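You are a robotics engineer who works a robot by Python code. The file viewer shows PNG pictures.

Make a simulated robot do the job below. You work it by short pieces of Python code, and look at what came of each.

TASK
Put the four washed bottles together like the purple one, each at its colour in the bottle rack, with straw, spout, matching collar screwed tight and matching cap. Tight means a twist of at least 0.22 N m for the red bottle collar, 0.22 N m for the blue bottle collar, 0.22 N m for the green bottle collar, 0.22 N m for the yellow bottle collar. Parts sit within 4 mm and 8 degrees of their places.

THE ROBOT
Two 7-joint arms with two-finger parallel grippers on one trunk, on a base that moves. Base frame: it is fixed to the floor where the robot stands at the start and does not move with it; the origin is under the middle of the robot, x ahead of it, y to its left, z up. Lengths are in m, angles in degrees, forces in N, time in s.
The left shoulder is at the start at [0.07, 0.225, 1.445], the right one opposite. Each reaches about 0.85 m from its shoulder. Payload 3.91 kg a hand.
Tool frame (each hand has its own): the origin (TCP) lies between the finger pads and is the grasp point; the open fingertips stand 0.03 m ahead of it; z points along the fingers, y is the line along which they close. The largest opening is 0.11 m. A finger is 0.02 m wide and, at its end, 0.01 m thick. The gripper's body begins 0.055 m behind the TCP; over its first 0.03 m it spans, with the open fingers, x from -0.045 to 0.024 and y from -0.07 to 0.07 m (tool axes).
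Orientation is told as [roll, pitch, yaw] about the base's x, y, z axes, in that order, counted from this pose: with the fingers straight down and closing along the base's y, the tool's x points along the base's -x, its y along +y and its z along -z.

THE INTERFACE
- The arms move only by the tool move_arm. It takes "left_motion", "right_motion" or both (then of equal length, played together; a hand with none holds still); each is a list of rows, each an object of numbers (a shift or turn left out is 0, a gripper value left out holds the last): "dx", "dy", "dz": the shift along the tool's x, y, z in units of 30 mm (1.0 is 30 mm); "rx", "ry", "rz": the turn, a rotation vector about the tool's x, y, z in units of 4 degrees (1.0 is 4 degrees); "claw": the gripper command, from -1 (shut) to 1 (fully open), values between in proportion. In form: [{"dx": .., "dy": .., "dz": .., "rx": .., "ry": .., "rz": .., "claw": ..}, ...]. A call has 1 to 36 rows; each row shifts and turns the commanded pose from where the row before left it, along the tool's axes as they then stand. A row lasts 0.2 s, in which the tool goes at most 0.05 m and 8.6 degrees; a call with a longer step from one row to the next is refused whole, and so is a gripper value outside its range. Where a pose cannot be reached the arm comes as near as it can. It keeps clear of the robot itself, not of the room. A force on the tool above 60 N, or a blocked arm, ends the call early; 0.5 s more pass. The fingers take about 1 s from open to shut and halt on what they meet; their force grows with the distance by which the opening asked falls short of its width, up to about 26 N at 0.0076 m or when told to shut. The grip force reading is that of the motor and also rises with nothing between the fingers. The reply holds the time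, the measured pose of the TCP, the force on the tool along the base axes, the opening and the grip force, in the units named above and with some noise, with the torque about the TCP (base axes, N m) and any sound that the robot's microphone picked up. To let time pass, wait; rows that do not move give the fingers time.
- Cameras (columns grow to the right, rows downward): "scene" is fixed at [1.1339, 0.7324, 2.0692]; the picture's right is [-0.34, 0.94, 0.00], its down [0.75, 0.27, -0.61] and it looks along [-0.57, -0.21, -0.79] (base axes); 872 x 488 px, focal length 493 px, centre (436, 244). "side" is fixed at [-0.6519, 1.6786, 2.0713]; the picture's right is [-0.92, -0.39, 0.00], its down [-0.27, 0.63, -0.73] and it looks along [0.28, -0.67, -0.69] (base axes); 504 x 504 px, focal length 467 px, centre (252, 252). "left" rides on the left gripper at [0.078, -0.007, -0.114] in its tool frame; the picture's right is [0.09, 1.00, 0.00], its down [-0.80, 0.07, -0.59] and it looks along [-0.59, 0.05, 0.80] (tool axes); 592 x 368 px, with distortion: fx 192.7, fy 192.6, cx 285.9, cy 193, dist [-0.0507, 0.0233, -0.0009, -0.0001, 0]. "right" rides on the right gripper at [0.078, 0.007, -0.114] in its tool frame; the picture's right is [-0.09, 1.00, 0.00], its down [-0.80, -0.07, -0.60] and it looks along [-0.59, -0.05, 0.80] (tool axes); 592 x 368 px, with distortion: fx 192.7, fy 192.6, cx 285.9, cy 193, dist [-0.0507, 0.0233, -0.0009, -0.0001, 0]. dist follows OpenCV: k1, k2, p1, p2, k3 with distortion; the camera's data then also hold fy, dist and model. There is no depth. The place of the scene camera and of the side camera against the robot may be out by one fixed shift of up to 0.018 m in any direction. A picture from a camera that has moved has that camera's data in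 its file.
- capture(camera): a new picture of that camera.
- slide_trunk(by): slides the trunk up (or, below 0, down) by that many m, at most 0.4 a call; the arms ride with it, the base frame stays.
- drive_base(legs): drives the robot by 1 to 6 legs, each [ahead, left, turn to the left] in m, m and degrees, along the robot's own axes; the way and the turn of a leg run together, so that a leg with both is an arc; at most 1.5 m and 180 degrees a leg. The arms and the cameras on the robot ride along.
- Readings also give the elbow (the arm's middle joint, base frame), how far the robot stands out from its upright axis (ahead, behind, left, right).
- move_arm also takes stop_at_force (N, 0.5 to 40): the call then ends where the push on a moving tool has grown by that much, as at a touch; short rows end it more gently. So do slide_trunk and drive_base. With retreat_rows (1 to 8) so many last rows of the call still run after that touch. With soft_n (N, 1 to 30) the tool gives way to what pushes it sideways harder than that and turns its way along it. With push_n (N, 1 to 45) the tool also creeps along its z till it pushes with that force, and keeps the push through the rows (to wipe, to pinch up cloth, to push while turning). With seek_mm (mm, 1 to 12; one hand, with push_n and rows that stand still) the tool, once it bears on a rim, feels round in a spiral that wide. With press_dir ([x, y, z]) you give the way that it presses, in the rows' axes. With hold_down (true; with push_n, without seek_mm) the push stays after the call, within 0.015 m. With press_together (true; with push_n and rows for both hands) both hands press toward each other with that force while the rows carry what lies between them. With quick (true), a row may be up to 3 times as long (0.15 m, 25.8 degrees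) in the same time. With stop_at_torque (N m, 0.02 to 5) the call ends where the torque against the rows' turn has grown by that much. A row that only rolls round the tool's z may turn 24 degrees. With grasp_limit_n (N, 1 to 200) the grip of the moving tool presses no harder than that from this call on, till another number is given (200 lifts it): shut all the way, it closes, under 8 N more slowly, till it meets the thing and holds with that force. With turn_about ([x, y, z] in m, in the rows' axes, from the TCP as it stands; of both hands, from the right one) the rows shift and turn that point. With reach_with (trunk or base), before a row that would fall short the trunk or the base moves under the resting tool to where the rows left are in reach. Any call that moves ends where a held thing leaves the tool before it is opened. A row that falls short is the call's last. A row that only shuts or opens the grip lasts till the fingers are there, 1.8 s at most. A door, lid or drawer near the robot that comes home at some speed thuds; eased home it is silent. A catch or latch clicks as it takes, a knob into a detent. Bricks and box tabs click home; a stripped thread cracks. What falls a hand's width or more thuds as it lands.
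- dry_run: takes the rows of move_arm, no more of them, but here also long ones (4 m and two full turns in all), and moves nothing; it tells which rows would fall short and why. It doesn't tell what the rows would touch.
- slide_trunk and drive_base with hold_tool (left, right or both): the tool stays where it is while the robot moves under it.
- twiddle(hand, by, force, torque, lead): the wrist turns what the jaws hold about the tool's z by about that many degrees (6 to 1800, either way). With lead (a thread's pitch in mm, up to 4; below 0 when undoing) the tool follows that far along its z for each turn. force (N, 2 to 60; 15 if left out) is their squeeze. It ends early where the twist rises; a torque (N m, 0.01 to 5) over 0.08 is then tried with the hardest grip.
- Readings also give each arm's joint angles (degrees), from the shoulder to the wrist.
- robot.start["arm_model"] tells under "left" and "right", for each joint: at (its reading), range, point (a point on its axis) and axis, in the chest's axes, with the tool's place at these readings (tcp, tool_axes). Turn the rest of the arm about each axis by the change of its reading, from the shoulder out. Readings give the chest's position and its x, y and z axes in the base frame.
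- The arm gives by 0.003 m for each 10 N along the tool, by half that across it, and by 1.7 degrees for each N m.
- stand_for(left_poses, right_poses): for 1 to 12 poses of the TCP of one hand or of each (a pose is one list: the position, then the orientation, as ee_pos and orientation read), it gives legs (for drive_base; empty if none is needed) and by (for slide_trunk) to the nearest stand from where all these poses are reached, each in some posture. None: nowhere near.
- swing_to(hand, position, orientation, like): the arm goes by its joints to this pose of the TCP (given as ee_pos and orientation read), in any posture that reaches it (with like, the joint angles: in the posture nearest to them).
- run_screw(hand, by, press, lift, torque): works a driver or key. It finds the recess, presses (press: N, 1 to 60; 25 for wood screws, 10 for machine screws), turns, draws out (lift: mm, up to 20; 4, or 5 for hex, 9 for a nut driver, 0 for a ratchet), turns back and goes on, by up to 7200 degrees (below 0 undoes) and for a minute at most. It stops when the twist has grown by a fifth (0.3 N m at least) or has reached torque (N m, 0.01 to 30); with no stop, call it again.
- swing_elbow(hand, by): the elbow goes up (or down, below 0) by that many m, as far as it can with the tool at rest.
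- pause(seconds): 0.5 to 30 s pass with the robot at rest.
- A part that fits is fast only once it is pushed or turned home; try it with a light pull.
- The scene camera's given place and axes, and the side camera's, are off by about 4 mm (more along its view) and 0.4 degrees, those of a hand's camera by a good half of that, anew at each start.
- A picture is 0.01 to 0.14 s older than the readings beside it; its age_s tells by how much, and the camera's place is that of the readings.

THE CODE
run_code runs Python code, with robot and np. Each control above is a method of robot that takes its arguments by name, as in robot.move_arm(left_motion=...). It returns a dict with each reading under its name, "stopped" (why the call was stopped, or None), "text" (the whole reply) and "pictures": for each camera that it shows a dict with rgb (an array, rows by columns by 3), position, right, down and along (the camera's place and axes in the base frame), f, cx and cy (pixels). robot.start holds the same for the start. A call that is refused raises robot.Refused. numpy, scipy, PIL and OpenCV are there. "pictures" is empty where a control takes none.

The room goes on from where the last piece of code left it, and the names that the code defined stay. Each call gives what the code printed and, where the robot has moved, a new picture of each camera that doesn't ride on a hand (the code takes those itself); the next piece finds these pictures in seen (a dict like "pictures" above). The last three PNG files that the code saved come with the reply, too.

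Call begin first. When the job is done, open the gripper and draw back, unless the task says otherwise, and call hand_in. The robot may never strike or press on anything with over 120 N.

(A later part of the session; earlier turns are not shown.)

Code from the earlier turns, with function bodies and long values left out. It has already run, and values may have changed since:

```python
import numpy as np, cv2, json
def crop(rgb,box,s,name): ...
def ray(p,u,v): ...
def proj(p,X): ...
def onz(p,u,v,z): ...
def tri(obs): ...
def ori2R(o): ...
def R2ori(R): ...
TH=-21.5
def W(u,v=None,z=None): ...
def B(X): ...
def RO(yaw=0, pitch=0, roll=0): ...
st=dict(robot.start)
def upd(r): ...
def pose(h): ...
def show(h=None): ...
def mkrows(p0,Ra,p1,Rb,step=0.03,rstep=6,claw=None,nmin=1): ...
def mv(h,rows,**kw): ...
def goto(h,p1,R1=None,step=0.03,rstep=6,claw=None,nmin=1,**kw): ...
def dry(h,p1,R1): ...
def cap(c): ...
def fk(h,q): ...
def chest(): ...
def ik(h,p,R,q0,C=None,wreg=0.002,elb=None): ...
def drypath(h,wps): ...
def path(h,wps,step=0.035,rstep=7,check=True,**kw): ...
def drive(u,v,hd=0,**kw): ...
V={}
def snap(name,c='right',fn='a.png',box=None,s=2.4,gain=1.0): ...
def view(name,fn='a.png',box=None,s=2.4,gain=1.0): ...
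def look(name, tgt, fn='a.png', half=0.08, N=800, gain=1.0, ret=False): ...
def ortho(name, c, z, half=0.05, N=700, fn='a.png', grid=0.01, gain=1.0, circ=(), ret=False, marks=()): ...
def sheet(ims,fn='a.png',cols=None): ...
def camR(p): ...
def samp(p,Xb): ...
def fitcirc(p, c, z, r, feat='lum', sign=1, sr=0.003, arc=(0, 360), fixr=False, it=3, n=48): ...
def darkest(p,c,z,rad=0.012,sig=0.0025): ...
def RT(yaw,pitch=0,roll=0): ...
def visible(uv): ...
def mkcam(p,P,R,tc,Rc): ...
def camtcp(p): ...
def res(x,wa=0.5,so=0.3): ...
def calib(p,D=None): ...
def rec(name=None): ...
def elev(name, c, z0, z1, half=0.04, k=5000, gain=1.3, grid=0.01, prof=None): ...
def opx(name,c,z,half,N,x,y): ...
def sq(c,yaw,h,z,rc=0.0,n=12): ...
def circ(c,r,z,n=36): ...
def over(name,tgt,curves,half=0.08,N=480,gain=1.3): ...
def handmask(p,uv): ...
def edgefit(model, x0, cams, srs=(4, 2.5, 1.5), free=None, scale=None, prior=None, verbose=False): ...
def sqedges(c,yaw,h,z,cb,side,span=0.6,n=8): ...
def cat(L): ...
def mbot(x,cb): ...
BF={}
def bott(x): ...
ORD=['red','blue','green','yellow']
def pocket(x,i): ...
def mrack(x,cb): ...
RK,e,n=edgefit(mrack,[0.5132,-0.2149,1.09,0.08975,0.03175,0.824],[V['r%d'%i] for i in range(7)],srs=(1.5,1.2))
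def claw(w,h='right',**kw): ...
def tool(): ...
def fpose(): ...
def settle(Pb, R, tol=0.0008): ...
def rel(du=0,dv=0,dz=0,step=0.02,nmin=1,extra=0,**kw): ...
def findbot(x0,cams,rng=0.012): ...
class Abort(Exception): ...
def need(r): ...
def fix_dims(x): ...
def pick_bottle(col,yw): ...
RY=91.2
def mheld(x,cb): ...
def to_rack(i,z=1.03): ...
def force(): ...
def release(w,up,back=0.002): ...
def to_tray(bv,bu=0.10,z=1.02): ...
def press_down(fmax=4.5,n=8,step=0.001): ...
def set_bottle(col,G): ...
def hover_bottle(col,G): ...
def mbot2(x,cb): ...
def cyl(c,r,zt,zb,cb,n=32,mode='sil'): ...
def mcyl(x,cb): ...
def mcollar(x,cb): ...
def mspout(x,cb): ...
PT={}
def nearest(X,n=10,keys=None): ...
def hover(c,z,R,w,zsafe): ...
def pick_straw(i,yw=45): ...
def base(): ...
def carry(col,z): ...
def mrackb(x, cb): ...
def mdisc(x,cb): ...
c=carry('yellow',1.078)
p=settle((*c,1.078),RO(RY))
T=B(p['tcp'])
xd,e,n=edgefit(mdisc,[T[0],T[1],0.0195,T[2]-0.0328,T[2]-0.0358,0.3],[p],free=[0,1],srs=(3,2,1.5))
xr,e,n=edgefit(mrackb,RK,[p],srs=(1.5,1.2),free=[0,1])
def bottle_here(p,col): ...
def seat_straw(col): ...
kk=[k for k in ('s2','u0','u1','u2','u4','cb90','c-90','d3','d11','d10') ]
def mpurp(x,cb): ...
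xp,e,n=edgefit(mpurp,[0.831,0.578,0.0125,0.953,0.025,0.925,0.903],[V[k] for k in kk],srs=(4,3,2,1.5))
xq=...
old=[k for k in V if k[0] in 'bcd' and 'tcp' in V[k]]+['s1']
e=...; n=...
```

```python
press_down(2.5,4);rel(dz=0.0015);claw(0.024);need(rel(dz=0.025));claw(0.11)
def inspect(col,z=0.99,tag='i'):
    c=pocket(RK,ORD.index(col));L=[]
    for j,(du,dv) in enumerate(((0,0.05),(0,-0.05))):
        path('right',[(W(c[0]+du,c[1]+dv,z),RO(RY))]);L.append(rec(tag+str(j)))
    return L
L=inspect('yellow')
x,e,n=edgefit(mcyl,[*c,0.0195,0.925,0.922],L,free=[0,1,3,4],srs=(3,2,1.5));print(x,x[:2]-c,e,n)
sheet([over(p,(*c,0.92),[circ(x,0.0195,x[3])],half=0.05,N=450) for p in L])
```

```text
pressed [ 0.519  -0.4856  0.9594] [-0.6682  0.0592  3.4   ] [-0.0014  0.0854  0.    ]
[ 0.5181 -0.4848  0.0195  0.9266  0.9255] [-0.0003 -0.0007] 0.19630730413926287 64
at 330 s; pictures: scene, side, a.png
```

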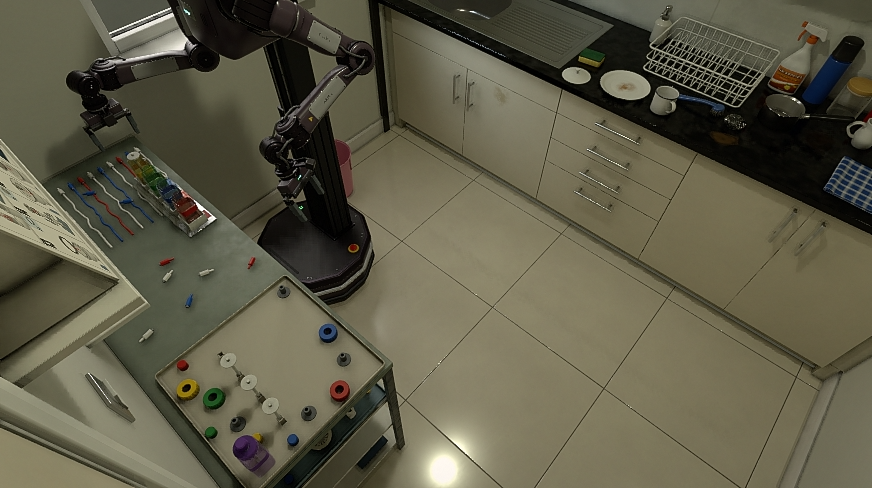

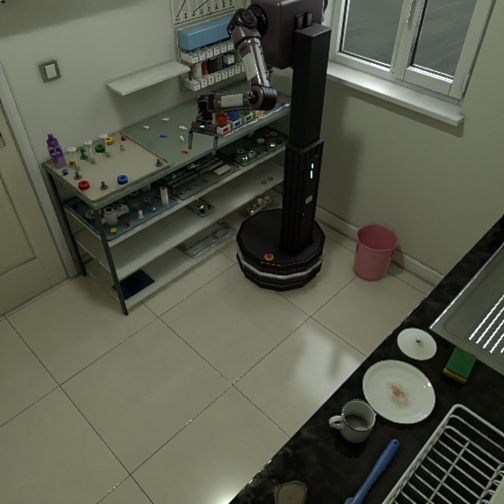

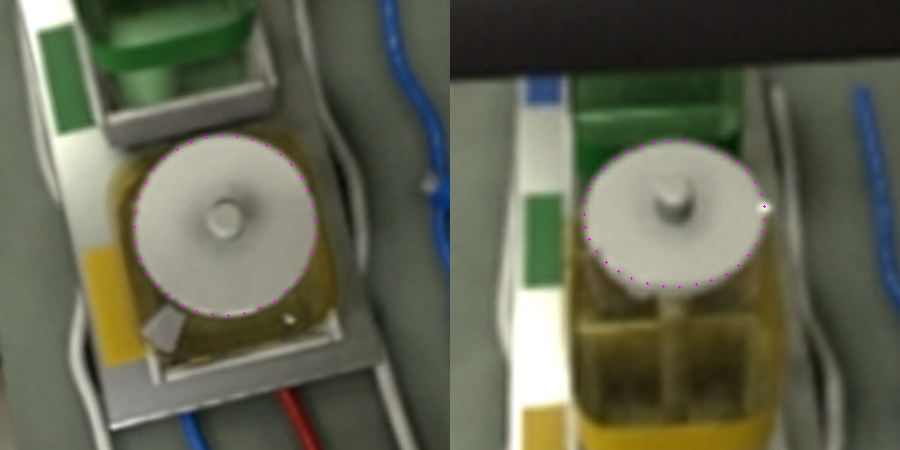

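```python
def goz(z,**kw):
    p=rec();return rel(dz=z-B(p['tcp'])[2],**kw)
def pick_straw(i,yw=45):
    x=PT['straw%d'%i].copy();x[2:]=(0.0195,0.902,0.899);R=RO(yw)
    p=hover(x,0.975,R,0.11,0.99);V['pre']=p
    x2,e,n=edgefit(mcyl,x,[p],free=[0,1],srs=(2.5,1.5));print('check',x2[:2]-x[:2],round(e,2),n)
    im=over(p,x[[0,1,3]],[circ(x2,x[2],x[3])],half=0.05,N=400);sheet([im],'b.png')
    if np.linalg.norm(x2[:2]-x[:2])>0.003 or e>0.4:raise Abort('straw moved')
    claw(0.024);T=B(p['tcp']);d=x2[:2]-T[:2]
    need(rel(du=d[0],dv=d[1],dz=0.940-T[2],stop_at_force=3));g=rec('g0');T=B(g['tcp']);d=(x2[:2]+x[:2])/2-T[:2]
    rel(du=d[0]*0.6,dv=d[1]*0.6,dz=0.9352-T[2],step=0.002,stop_at_force=2);g=rec('g0');print('at',B(g['tcp']))
    claw(0.0);print('w',st['right_grip_width'],st['right_wrist_force'])
    if not 0.005<st['right_grip_width']<0.009:raise Abort('width')
    need(rel(dz=0.04,step=0.005,stop_at_force=5));rec('g2')
    sheet([im]+[over(k,x[[0,1,3]],[circ(x2,x[2],x[3])],half=0.05,N=400) for k in('g0','g2')],'b.png')
    return B(g['tcp'])[2]
def put_straw(col):
    c=carry(col,1.075);p=settle((*c,1.075),RO(RY));T=B(p['tcp'])
    xd,e,n=edgefit(mdisc,[T[0],T[1],0.0195,T[2]-0.0328,T[2]-0.0358,0.3],[p],free=[0,1],srs=(3,2,1.5));print('disc-tcp',xd[:2]-T[:2],e,n)
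    sheet([over(p,(*c,0.95),[circ(c,0.021,0.921),circ(xd,0.0195,xd[4]),circ(xd,0.004,T[2]-0.151,12)],half=0.07,N=400)],'c.png')
    if np.linalg.norm(xd[:2]-T[:2])>0.004 or e>0.35:raise Abort('straw in hand')
    bottle_here(p,col);seat_straw(col)
    if not 0.956<tool()[0][2]<0.962:raise Abort('height')
    press_down(2.5,4);rel(dz=0.0015);claw(0.024);need(rel(dz=0.025));claw(0.11)
    L=inspect(col);x,e,n=edgefit(mcyl,[*c,0.0195,0.926,0.924],L,free=[0,1,3,4],srs=(3,2,1.5));print('DISC',x,x[:2]-c,e,n);DS[col]=x
    sheet([over(p,(*c,0.92),[circ(x,0.0195,x[3])],half=0.05,N=350) for p in L],'c.png')
DS={'yellow':x}
to_tray(0.62,0.14)
zg=pick_straw(1);put_straw('green')
```

```text
check [ 0.0002 -0.0002] 0.1 31
at [0.7346 0.3641 0.9354]
w 0.0064 [0.1, -0.4, -0.5]
off target by 0.0033 0.3
disc-tcp [-0.0009 -0.0004] 0.19708090380044901 27
 rack [-0.0006  0.0001] 0.25 87
 disc-tcp [-0.0005 -0.0002] 0.11 29
 rack [ 0.0005 -0.0005] 0.29 92
 corr [-0.0003  0.0013] T [ 0.5179 -0.396   0.969 ]
STOP: stopped in row 10 (right hand): the force on the tool changed by as much as was asked; the commanded pose now lies on the row's line, as far along as the tool got
right B [ 0.5163 -0.3941  0.9628] ori [-0.  -0.4 91.2] F [-0.2, -0.1, -0.1] T [-0.02, 0.0, 0.02] w 0.0065 gf 26.0 q [-2.2, -2.5, 4.0, 96.6, -24.3, -94.6, -71.6]
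  t 363.4 base [ 0.0833 -0.1872] -0.5 chest z 1.4468 stopped stopped in row 10 (right hand): the force on the tool changed by as much as was asked; the commanded pose now lies on the row's line, as far along as the tool got
 stop at [ 0.5165 -0.3942  0.9624]
Traceback (most recent call last):
  File "code53", line 30, in <module>
    zg=pick_straw(1);put_straw('green')
                     ~~~~~~~~~^^^^^^^^^
  File "code53", line 24, in put_straw
    if not 0.956<tool()[0][2]<0.962:raise Abort('height')
                                    ^^^^^^^^^^^^^^^^^^^^^
Abort: height
at 363 s; pictures: scene, side, b.png, c.png, a.png
```

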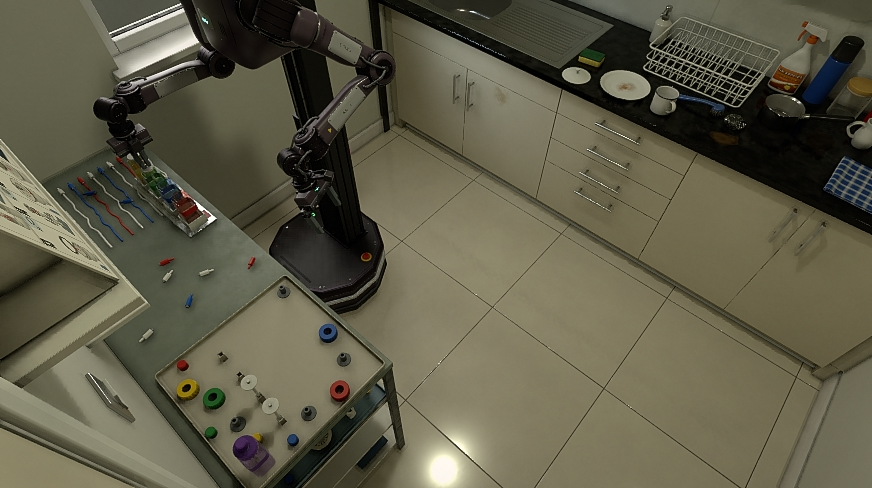

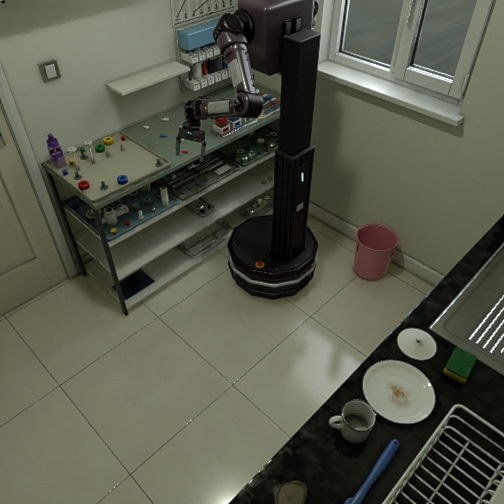

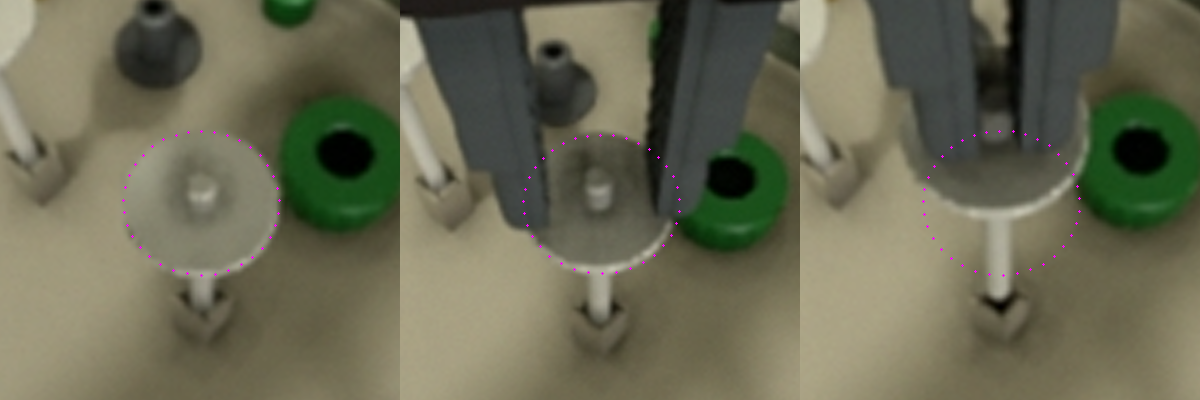

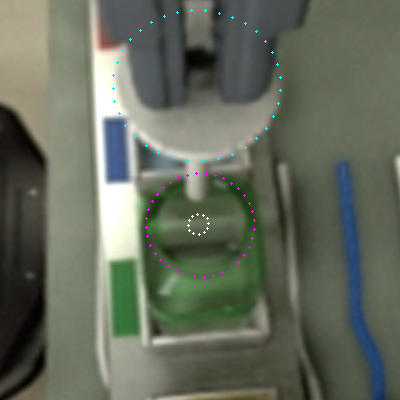

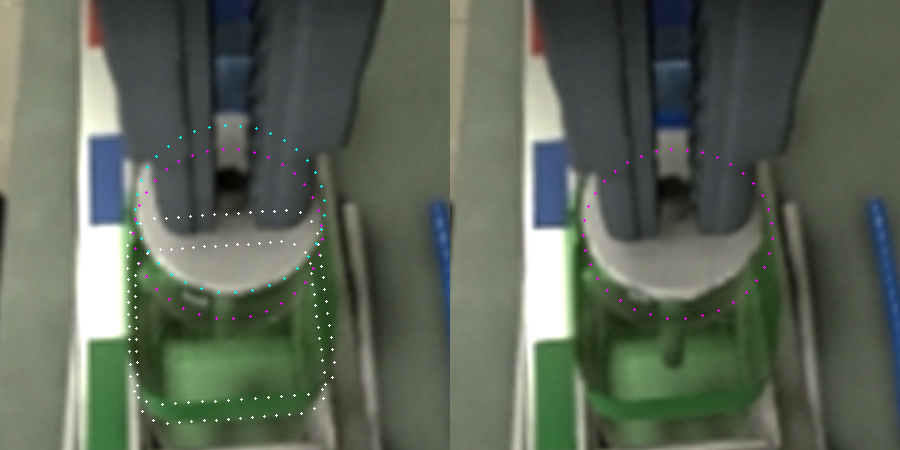

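```python
press_down(2.5,5);p=rec('h2');claw(0.024);need(rel(dz=0.025));claw(0.11)
col='green';c=pocket(RK,2)
L=inspect(col);x,e,n=edgefit(mcyl,[*c,0.0195,0.926,0.924],L,free=[0,1,3,4],srs=(3,2,1.5));print('DISC',x,x[:2]-c,e,n);DS[col]=x
sheet([over(p,(*c,0.92),[circ(x,0.0195,x[3])],half=0.05,N=400) for p in [V['h2']]+L],'c.png')
for k in ORD:
    cc=pocket(RK,ORD.index(k))
    try:print(k,edgefit(mbot2,[*cc,1.2,0,0,0.8526,0.874,0.0269],L,srs=(2,1.5),free=[0,1])[0][:2]-cc)
    except Exception as e:print(k,e)
```

```text
pressed [ 0.5173 -0.3933  0.9616] [-0.5385  0.0028  3.4   ] [-0.0482  0.0133 -0.02  ]
off target by 0.0031 0.3
off target by 0.0037 0.3
DISC [ 0.5158 -0.3945  0.0195  0.9268  0.9228] [-0.0007 -0.0003] 0.1955892219960954 62
red [0.24   0.0054]
blue [ 0.0011 -0.001 ]
green [-0.0004 -0.0001]
yellow [-0.     -0.0005]
at 376 s; pictures: scene, side, c.png
```

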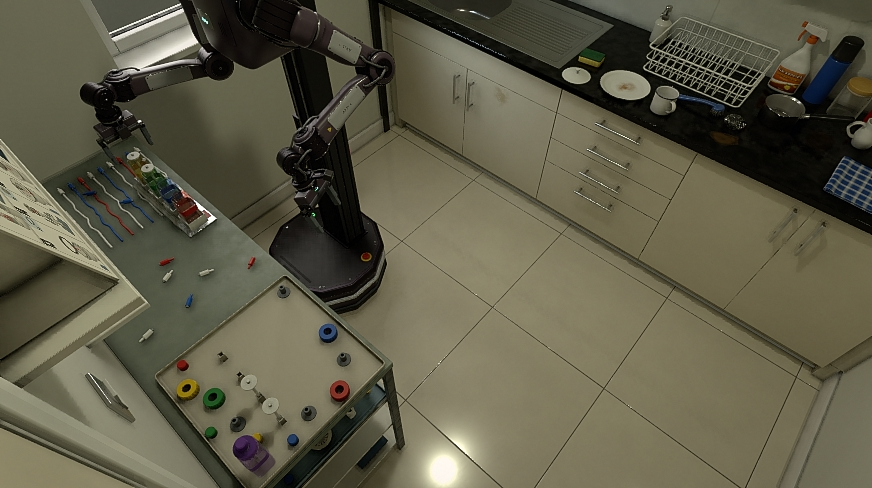

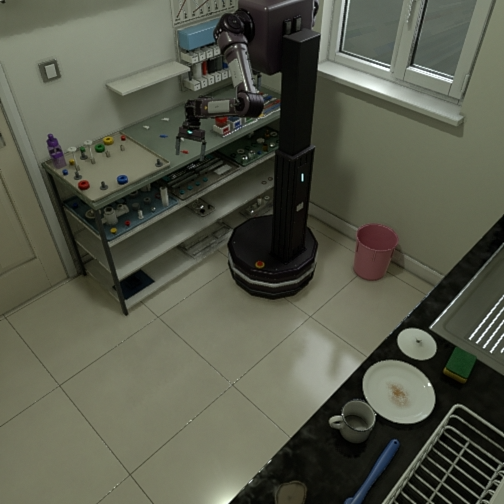

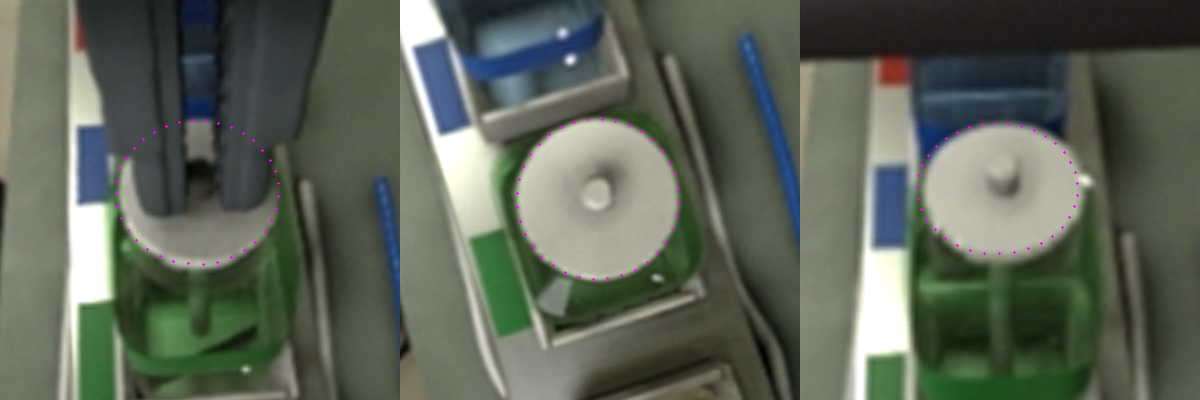

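```python
def carry(col,z):
    (bu,bv),hd=base();P,o=tool()
    path('right',[(W(bu+0.50,P[1],max(P[2],min(z,1.0))),RO(60)),(W(bu+0.52,bv-0.225,z),RO(RY))],step=0.025)
    c=pocket(RK,ORD.index(col))
    need(drive(0.06,c[1]+0.225))
    P,o=tool();settle((P[0],c[1],z),RO(RY))
    path('right',[(W(*c,z),RO(RY))],step=0.015);return c
def put_straw(col):
    c=carry(col,1.084);p=settle((*c,1.084),RO(RY));T=B(p['tcp'])
    xd,e,n=edgefit(mdisc,[T[0],T[1],0.0195,T[2]-0.0328,T[2]-0.0358,0.3],[p],free=[0,1],srs=(3,2,1.5));print('disc-tcp',xd[:2]-T[:2],e,n)
    im=over(p,(*c,0.95),[circ(c,0.021,0.921),circ(xd,0.0195,xd[4]),circ(xd,0.004,T[2]-0.151,12)],half=0.07,N=350);sheet([im],'c.png')
    if np.linalg.norm(xd[:2]-T[:2])>0.004 or e>0.35:raise Abort('straw in hand')
    bottle_here(p,col);seat_straw(col)
    if not 0.956<tool()[0][2]<0.9625:raise Abort('height')
    press_down(2.5,4);rel(dz=0.0015);claw(0.024);need(rel(dz=0.025));claw(0.11)
    L=inspect(col);x,e,n=edgefit(mcyl,[*c,0.0195,0.926,0.924],L,free=[0,1,3,4],srs=(3,2,1.5));print('DISC',x,x[:2]-c,e,n);DS[col]=x
    sheet([im]+[over(p,(*c,0.92),[circ(x,0.0195,x[3])],half=0.05,N=350) for p in L],'c.png')
to_tray(0.68,0.14)
zg=pick_straw(2);put_straw('blue')
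```

```text
off target by 0.0049 0.3
check [ 0.0004 -0.0001] 0.25 30
at [0.7335 0.4495 0.9364]
w 0.0063 [-0.8, 0.5, 0.2]
disc-tcp [-0.0005  0.0002] 0.1446616362843276 24
 rack [-0.0012 -0.0012] 0.33 53
 disc-tcp [-0.0005  0.0002] 0.09 29
 rack [-0.0009 -0.0006] 0.25 94
 corr [ 0.0004 -0.0017] T [ 0.5139 -0.3036  0.9676]
STOP: stopped in row 11 (right hand): the force on the tool changed by as much as was asked; the commanded pose now lies on the row's line, as far along as the tool got
right B [ 0.5159 -0.3063  0.9602] ori [-0.3  0.  91.1] F [-0.5, 0.7, 0.2] T [0.02, -0.01, -0.02] w 0.0063 gf 26.0 q [1.9, -1.4, 5.2, 92.1, -24.7, -93.9, -72.3]
  t 409.1 base [ 0.0605 -0.0832] -0.6 chest z 1.4467 stopped stopped in row 11 (right hand): the force on the tool changed by as much as was asked; the commanded pose now lies on the row's line, as far along as the tool got
 stop at [ 0.5146 -0.3062  0.9601]
pressed [ 0.5146 -0.3053  0.961 ] [-0.2058 -0.296   2.1   ] [-0.0164  0.0688  0.    ]
off target by 0.0035 0.3
DISC [ 0.5145 -0.3047  0.0195  0.9265  0.9231] [-0.0001 -0.0003] 0.1992124924762098 64
at 419 s; pictures: scene, side, b.png, a.png, c.png
```

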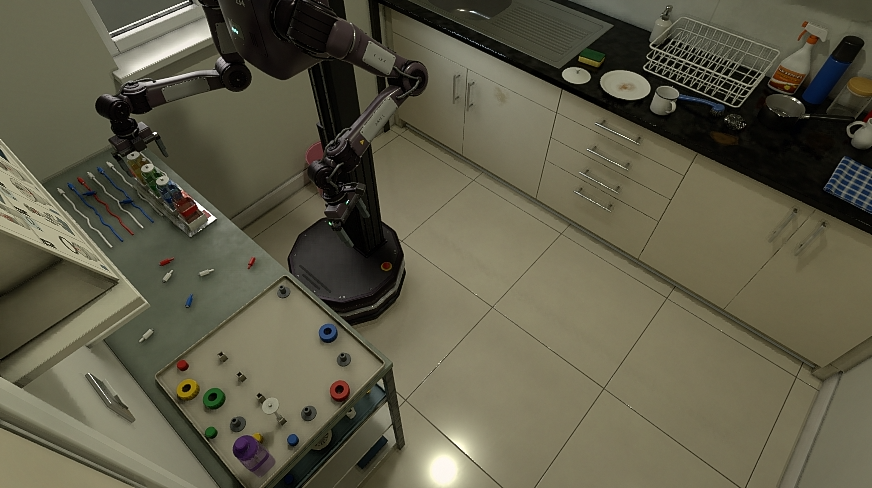

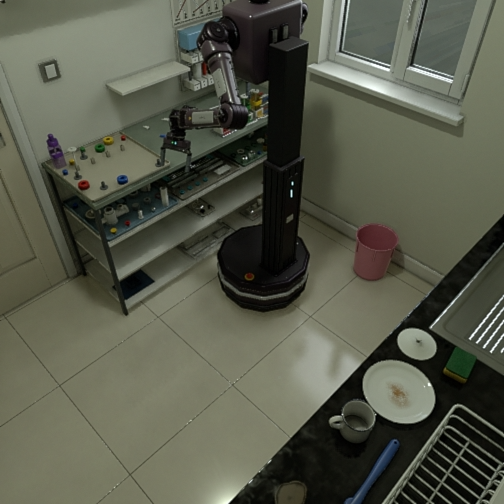

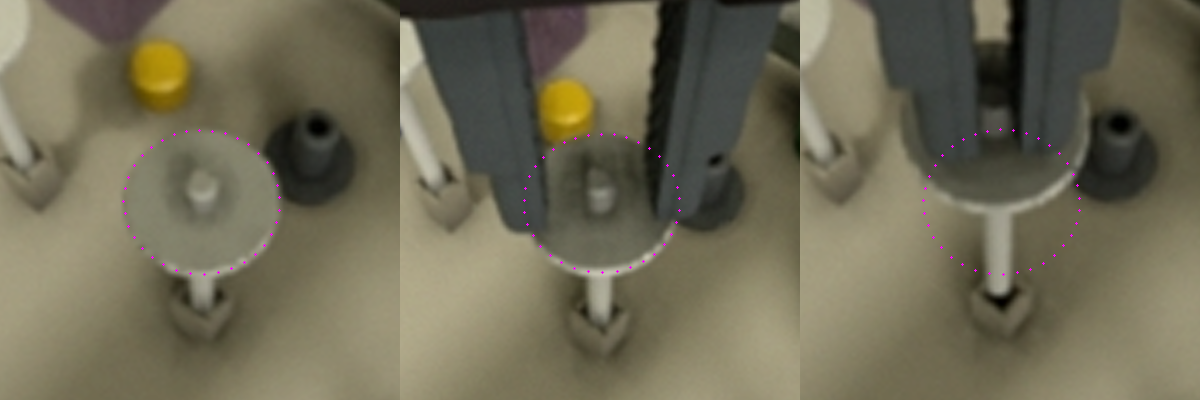

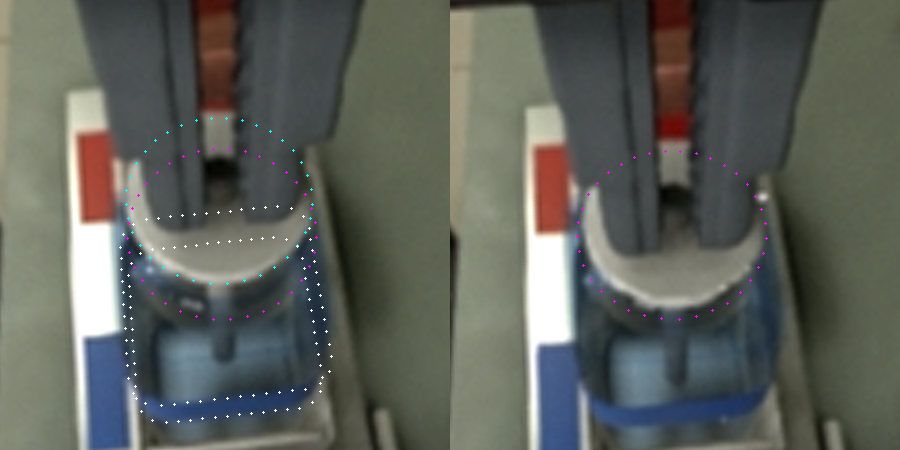

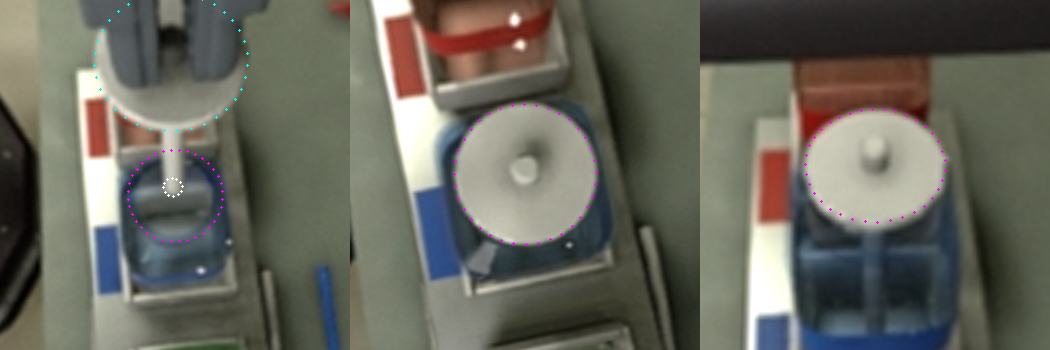

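```python
to_tray(0.76,0.14)
zg=pick_straw(3);put_straw('red')
```

```text
off target by 0.0033 0.4
check [-0.0013 -0.0004] 0.14 30
at [0.7342 0.5346 0.9353]
w 0.0067 [-1.2, 0.6, 0.3]
disc-tcp [-0.0004  0.0002] 0.10056988684158981 27
 rack [-0.0001  0.0005] 0.44 34
Traceback (most recent call last):
  File "code56", line 3, in <module>
    zg=pick_straw(3);put_straw('red')
                     ~~~~~~~~~^^^^^^^
  File "code55", line 14, in put_straw
    bottle_here(p,col);seat_straw(col)
    ~~~~~~~~~~~^^^^^^^
  File "code50", line 5, in bottle_here
    if np.abs(xr[:2]-RK[:2]).max()>0.0025 or e>0.35:raise Abort('rack fit')
                                                    ^^^^^^^^^^^^^^^^^^^^^^^
Abort: rack fit
at 447 s; pictures: scene, side, b.png, c.png
```

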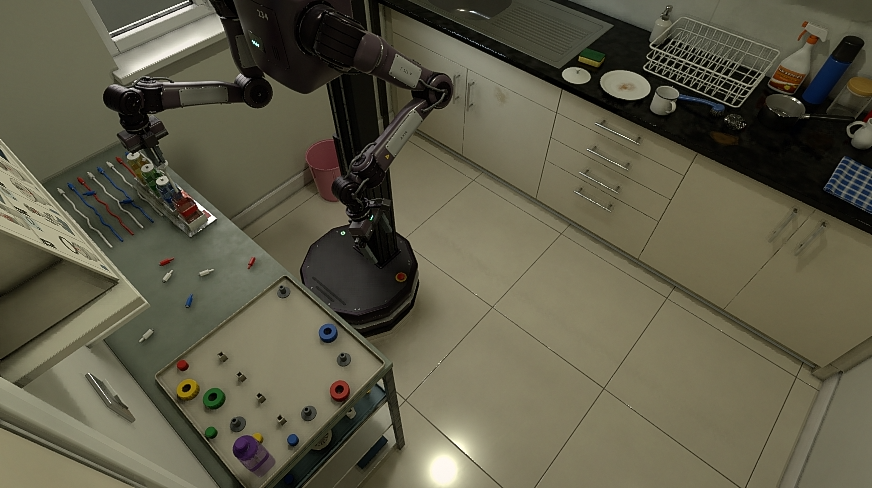

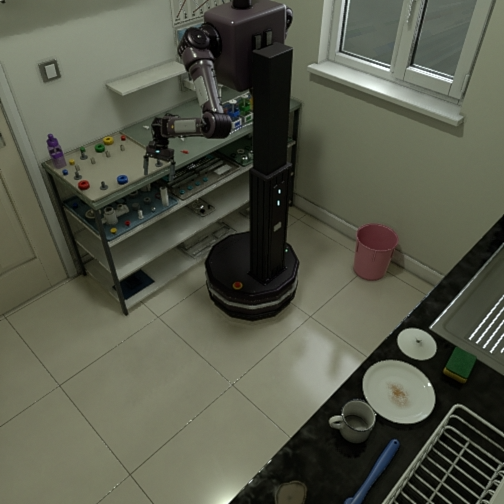

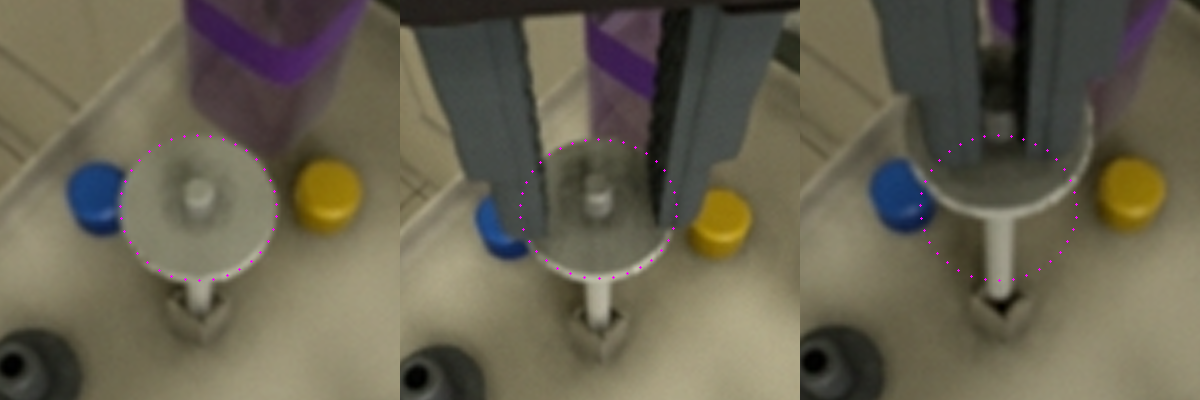

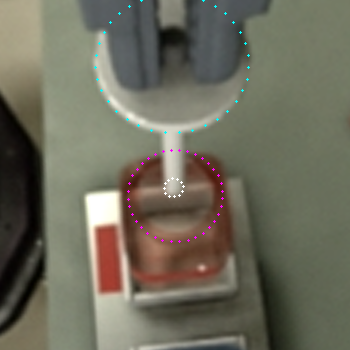

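```python
def bottle_here(p,col):
    xr,e,n=edgefit(mrackb,RK,[p],srs=(1.5,1.2),free=[0,1]);print(' rack',xr[:2]-RK[:2],round(e,2),n)
    if np.abs(xr[:2]-RK[:2]).max()>0.0025 or e>0.5:raise Abort('rack fit')
    return pocket(xr,ORD.index(col))
col='red';c=pocket(RK,0)
seat_straw(col)
if not 0.956<tool()[0][2]<0.9625:raise Abort('height')
press_down(2.5,4);rel(dz=0.0015);claw(0.024);need(rel(dz=0.025));claw(0.11)
L=inspect(col);x,e,n=edgefit(mcyl,[*c,0.0195,0.926,0.924],L,free=[0,1,3,4],srs=(3,2,1.5));print('DISC',x,x[:2]-c,e,n);DS[col]=x
sheet([over(p,(*c,0.92),[circ(x,0.0195,x[3])],half=0.05,N=350) for p in L],'c.png')
```

```text
disc-tcp [-0.0005  0.0003] 0.1 29
 rack [-0.0006 -0.0001] 0.27 67
 corr [0.0002 0.0008] T [ 0.5124 -0.2157  0.966 ]
STOP: stopped in row 10 (right hand): the force on the tool changed by as much as was asked; the commanded pose now lies on the row's line, as far along as the tool got
right B [ 0.5143 -0.2145  0.9605] ori [-0.1  0.3 91.1] F [-0.1, -0.3, 0.0] T [0.02, -0.02, -0.03] w 0.0068 gf 25.6 q [1.0, -1.4, 6.1, 92.9, -26.5, -94.0, -70.6]
  t 454.9 base [0.0577 0.0068] 0.1 chest z 1.4453 stopped stopped in row 10 (right hand): the force on the tool changed by as much as was asked; the commanded pose now lies on the row's line, as far along as the tool got
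 stop at [ 0.5136 -0.2148  0.9598]
pressed [ 0.514  -0.2141  0.9573] [1.2265 0.1607 3.7   ] [ 0.0612 -0.0189  0.    ]
DISC [ 0.5127 -0.2144  0.0195  0.926   0.9228] [-0.      0.0002] 0.11031825939661721 64
at 463 s; pictures: scene, side, a.png, c.png
```

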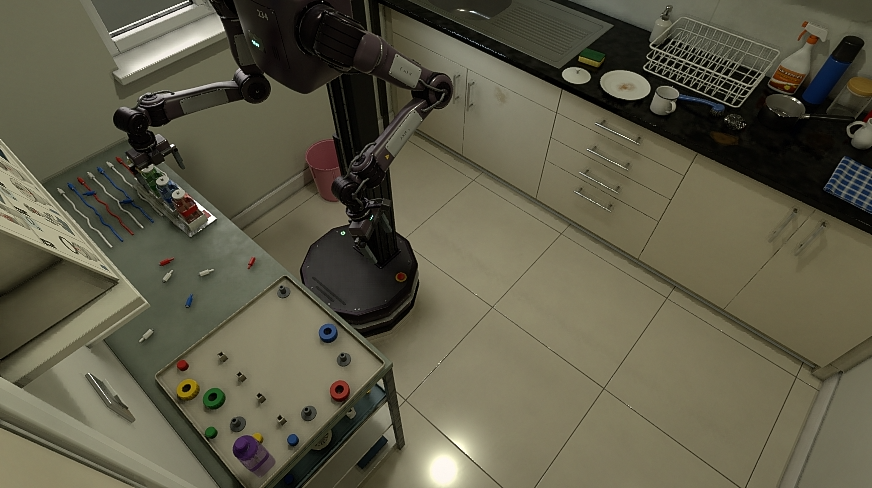

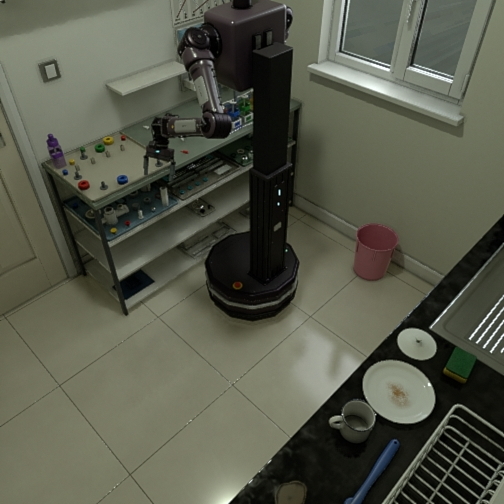

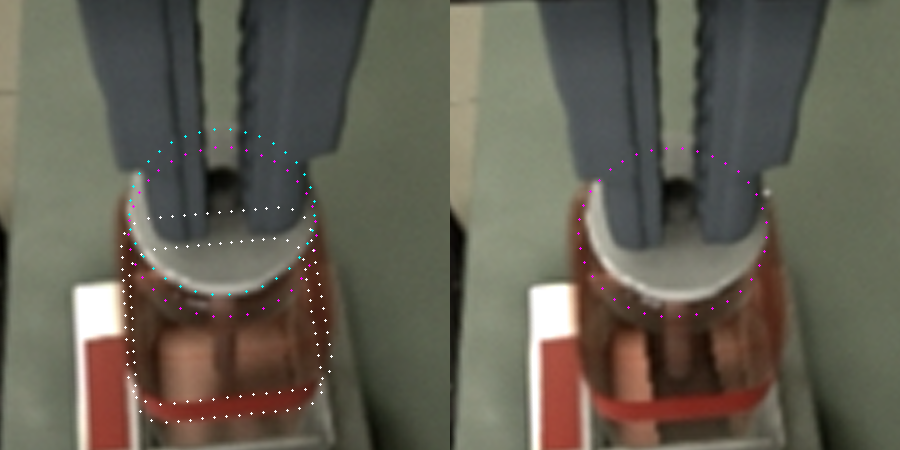

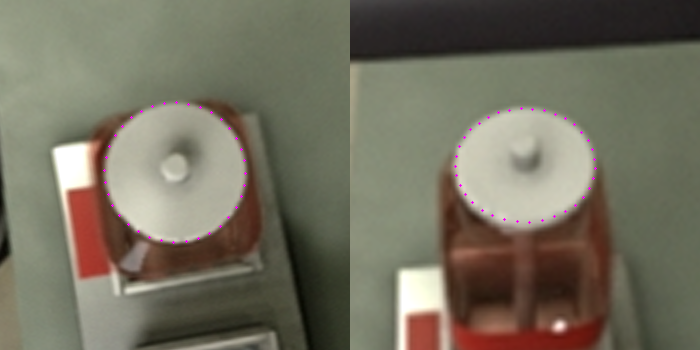

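```python
to_tray(0.45,0.06)
SP=np.array([0,0,0.0199,0.7863,0.7835,0.0042,0.8157])
x=SP.copy();x[:2]=PT['spout0'][:2]
p=hover(x,0.875,RO(60),0.11,0.90);V['pre']=p
x2,e,n=edgefit(mspout,x,[p],free=[0,1],srs=(2.5,1.5));print('check',x2[:2]-x[:2],round(e,2),n)
sheet([over(p,x[[0,1,3]],[circ(x2,x[2],x[3]),circ(x2,x[5],x[6])],half=0.05,N=500),ortho(p,x,0.798,0.06,500,ret=True,gain=1.3)]);show('right')
```

```text
check [0.0001 0.0009] 0.1 41
right B [0.4897 0.2292 0.8744] ori [-0.1 -0.2 60. ] F [-0.1, 0.0, 0.2] T [0.0, 0.02, 0.04] w 0.11 gf 0.1 q [-3.0, 2.2, 1.0, 83.4, -13.9, -79.9, -47.1]
  t 470.6 base [0.0628 0.4526] 0.4 chest z 1.4455 stopped None
at 471 s; pictures: scene, side, a.png
```

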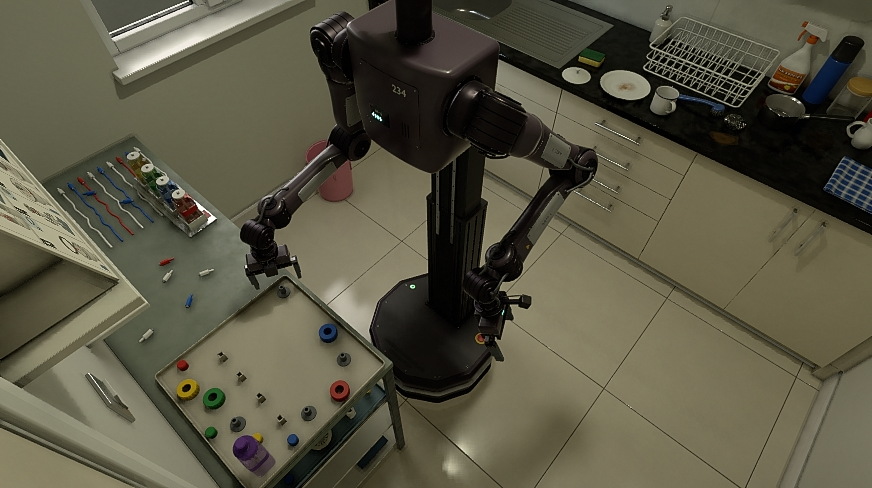

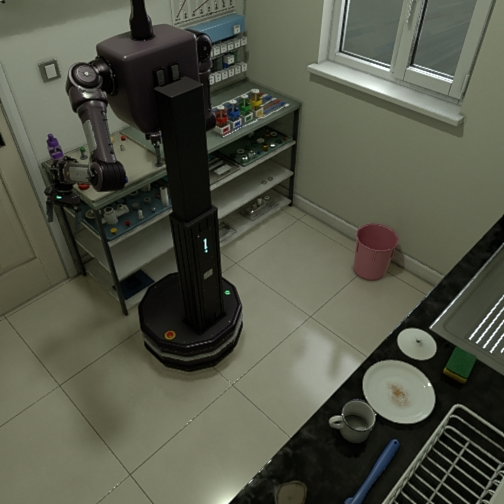

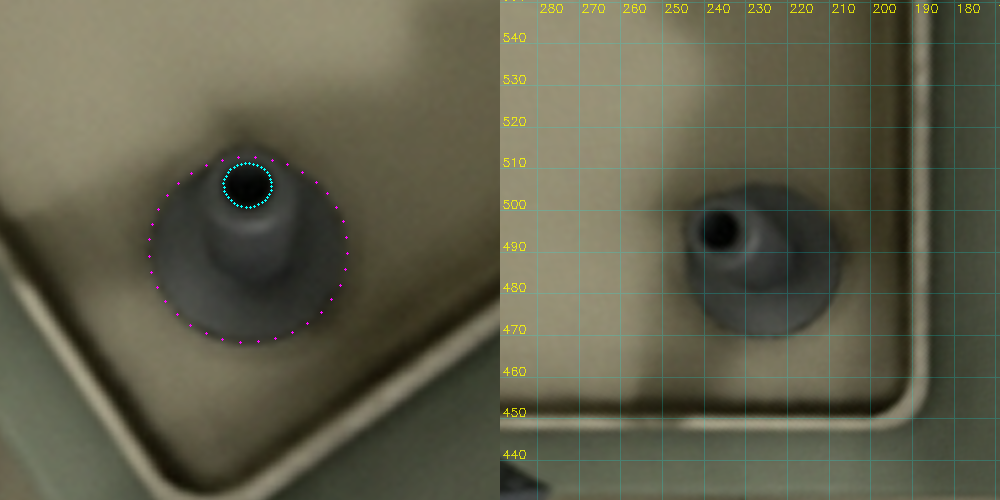

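```python
def descend_to(c,z,zmid):
    g=rec();T=B(g['tcp']);d=np.array(c[:2])-T[:2]
    need(rel(du=d[0],dv=d[1],dz=zmid-T[2],stop_at_force=3));g=rec();T=B(g['tcp']);d=np.array(c[:2])-T[:2]
    need(rel(du=d[0]*0.7,dv=d[1]*0.7,dz=z-T[2],step=0.005,stop_at_force=2.5));g=rec('g0');print('at',B(g['tcp']));return g
def mspH(x,cb):
    # spout in hand: x = u,v,z of flange underside
    P,T,U=cyl(x[:2],0.0199,x[2]+0.0028,x[2],cb,72);d=cb[:2]-x[:2];d/=np.linalg.norm(d)
    return cat([(P,T,((P[:,:2]-x[:2])@d/0.0199>0.25)),cyl(x[:2],0.0042,x[2]+0.0322,0,cb,12,'all')])
def spcurves(x): return [circ(x,0.0199,x[2]),circ(x,0.0042,x[2]+0.0322,12)]
def grip_spout(x2):
    claw(0.032);g=descend_to(x2,0.8235,0.852)
    claw(0.0);g1=rec('g1');print('w',st['right_grip_width'],st['right_wrist_force'])
    if not 0.013<st['right_grip_width']<0.02:raise Abort('width')
    need(rel(dz=0.05,step=0.01,stop_at_force=5));g2=rec('g2');ims=[]
    off=0.5*(B(g['tcp'])[2]+B(g1['tcp'])[2])-0.7835
    for q in (g,g1,g2):
        T=B(q['tcp'])
        for fr in ([0,1],[0,1,2]):
            xs,e,n=edgefit(mspH,[T[0],T[1],T[2]-off],[q],free=fr,srs=(2,1.5));print(q['R'].T@W(xs-T)*1000,round(e,2),n,end=' | ')
        print();ims.append(over(q,xs+[0,0,0.01],spcurves(xs),half=0.04,N=400))
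    sheet(ims,'b.png');return off
OFF=grip_spout(x2);print(OFF)
```

```text
at [0.4912 0.2293 0.8233]
w 0.0151 [-0.3, 0.0, 1.2]
[-0.6848  0.8266 39.7466] 0.22 34 | [-1.651   1.0267 41.7226] 0.14 32 | 
[-0.9219  0.0694 39.7496] 0.37 39 | [-2.3156  0.1505 42.7691] 0.23 38 | 
[-1.6176  0.0372 39.7526] 0.27 28 | [-3.4722  0.0009 44.568 ] 0.19 33 | 
0.0397480430949223
at 479 s; pictures: scene, side, b.png
```

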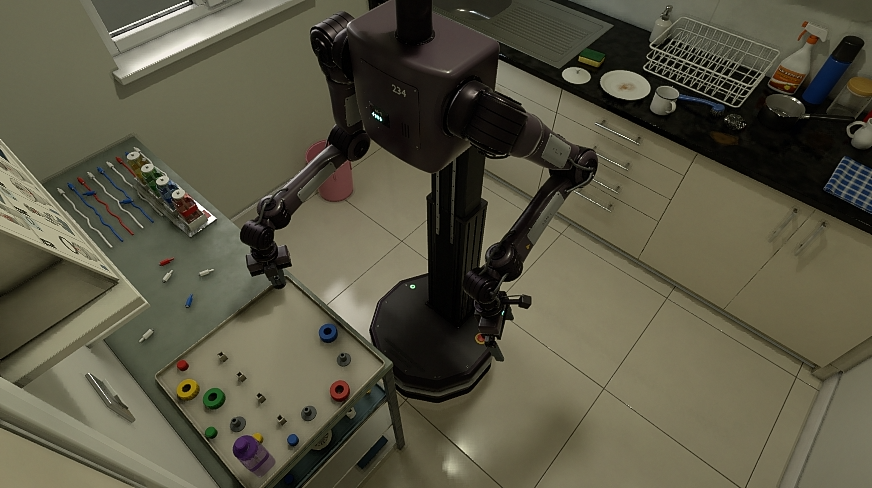

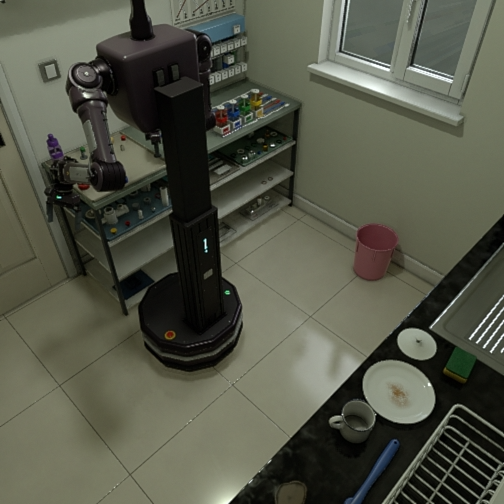

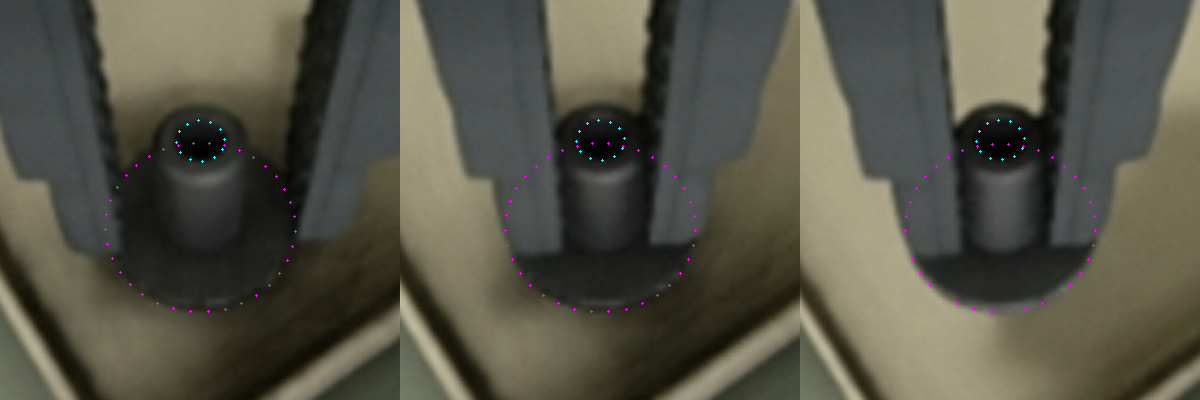

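```python
for k in ('pre','g0','g1','g2'):
    q=V[k];T=B(q['tcp']);zb=0.7835 if k=='pre' else T[2]-OFF;c0=x2[:2] if k=='pre' else T[:2]+B(q['R']@[-0.0008,0,0])[:2]
    out=[]
    cb=B(q['position']);a=np.degrees(np.arctan2(cb[1]-c0[1],cb[0]-c0[0]))
    for nm,z,r,arc,sg in (('bore',0.0322,0.0042,(0,360),1),('topfar',0.0315,0.008,(a+130,a+230),1),('flange_top',0.0028,0.0199,(a-55,a+55),1),('flange_bot',0.0,0.0199,(a-55,a+55),1)):
        c,rr,e=fitcirc(q,c0,zb+z,r,lambda c:c.mean(-1),sg,0.002,arc,fixr=nm!='bore')
        out.append('%s %s r%.1f'%(nm,np.round((q['R'].T@W(np.r_[c,zb]-T))[:2]*1000,2),rr*1000))
    print(k,out)
    if k!='pre':
        s=np.arange(0.016,0.024,0.0004);d=(cb[:2]-c0)/np.linalg.norm(cb[:2]-c0)
        print(np.round(samp(q,np.c_[c0[0]+s*d[0],c0[1]+s*d[1],np.full(len(s),zb)])[0].mean(1)).astype(int))
print(np.round(s*1000,1))
```

```text
pre ['bore [-0.99 -0.28] r4.3', 'topfar [-2.07 -0.54] r8.0', 'flange_top [-0.31 -0.33] r19.9', 'flange_bot [-1.12 -0.36] r19.9']
g0 ['bore [-0.41  1.14] r4.4', 'topfar [-0.69  1.07] r8.0', 'flange_top [0.49 0.7 ] r19.9', 'flange_bot [-0.58  0.73] r19.9']
[28 29 29 30 32 32 31 30 29 29 34 39 41 44 45 46 47 48 49 51]
g1 ['bore [-0.26  0.22] r4.2', 'topfar [-0.74  0.27] r8.0', 'flange_top [-1.36  1.97] r19.9', 'flange_bot [-0.61 -0.48] r19.9']
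[25 29 33 39 44 40 35 34 34 38 44 47 48 48 48 49 50 52 53 54]
g2 ['bore [-2.28  0.25] r6.0', 'topfar [-0.52  0.36] r8.0', 'flange_top [-1.82  0.81] r19.9', 'flange_bot [-2.83  0.74] r19.9']
[31 34 40 51 60 64 68 71 74 78 83 85 86 86 86 86 87 88 88 88]
[16.  16.4 16.8 17.2 17.6 18.  18.4 18.8 19.2 19.6 20.  20.4 20.8 21.2 21.6 22.  22.4 22.8 23.2 23.6]
at 479 s; pictures: none, as the robot has not moved
```

```python
def inhand_spout(off):
    out=[]
    for k in ('g0','g1','g2'):
        q=V[k];T=B(q['tcp']);zb=T[2]-off;c0=T[:2];cb=B(q['position']);a=np.degrees(np.arctan2(cb[1]-c0[1],cb[0]-c0[0]));row=[]
        for z,r,arc,fx in ((0.0322,0.0042,(0,360),False),(0.0315,0.008,(a+130,a+230),True)):
            c,rr,e=fitcirc(q,c0,zb+z,r,lambda c:c.mean(-1),1,0.002,arc,fixr=fx)
            row.append((q['R'].T@W(np.r_[c,zb]-T))[:2])
        out.append(row)
    out=np.array(out);print('inhand',np.round(out*1000,2).tolist())
    return np.array([np.median([out[0,0,0],out[1,0,0],out[1,1,0]+0.0002,out[2,1,0]+0.0002,out[0,1,0]+0.0002]),0.0003,off])
H=inhand_spout(OFF);print(H)
def carry2(col,z=1.03):
    (bu,bv),hd=base();P,o=tool()
    path('right',[(W(P[0],P[1],0.93),None),(W(bu+0.46,bv-0.225,z),RO(RY))],step=0.03)
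    c=pocket(RK,ORD.index(col))
    need(drive(0.06,c[1]+0.225))
    path('right',[(W(*c,z),RO(RY))],step=0.015);return c
def held(p,H): return B(p['tcp']+p['R']@H)
def disc_here(p,col,lim=0.25):
    x=DS[col];xd,e,n=edgefit(mdisc,[x[0],x[1],0.0195,0.9265,0.9230,lim],[p],free=[0,1],srs=(2.5,1.5,1.2));print(' disc',xd[:2]-x[:2],round(e,2),n)
    if e>0.3 or np.linalg.norm(xd[:2]-x[:2])>0.003:raise Abort('disc')
    return xd
col='yellow';c=carry2(col,1.03)
p=settle((*c,1.03),RO(RY));V['h0']=p;xd0=disc_here(p,col,-0.3);h0=held(p,H);print(xd0[:2]-h0[:2],h0)
d=xd0[:2]-h0[:2];rel(du=d[0],dv=d[1],dz=0.940-h0[2],step=0.01,stop_at_force=2)
p=rec('h1');xd1=disc_here(p,col,0.3);h1=held(p,H);print(xd1[:2]-h1[:2],h1)
sheet([over(V[k],(*c,0.935),[circ(xd,0.0195,0.923),circ(h,0.0199,h[2]),circ(xd,0.0035,0.9345,12)],half=0.04,N=500) for k,xd,h in(('h0',xd0,h0),('h1',xd1,h1))])
```

```text
inhand [[[-0.41, 1.13], [-0.69, 1.06]], [[-0.27, 0.21], [-0.73, 0.26]], [[-0.22, 0.27], [-0.52, 0.36]]]
[-0.0004  0.0003  0.0397]
 disc [-0.0001  0.0009] 0.09 43
[-0.     -0.0015] [ 0.518  -0.4824  0.9901]
 disc [-0.0005 -0.0003] 0.29 28
[-0.0004  0.0002] [ 0.5181 -0.4853  0.9402]
at 489 s; pictures: scene, side, a.png
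```

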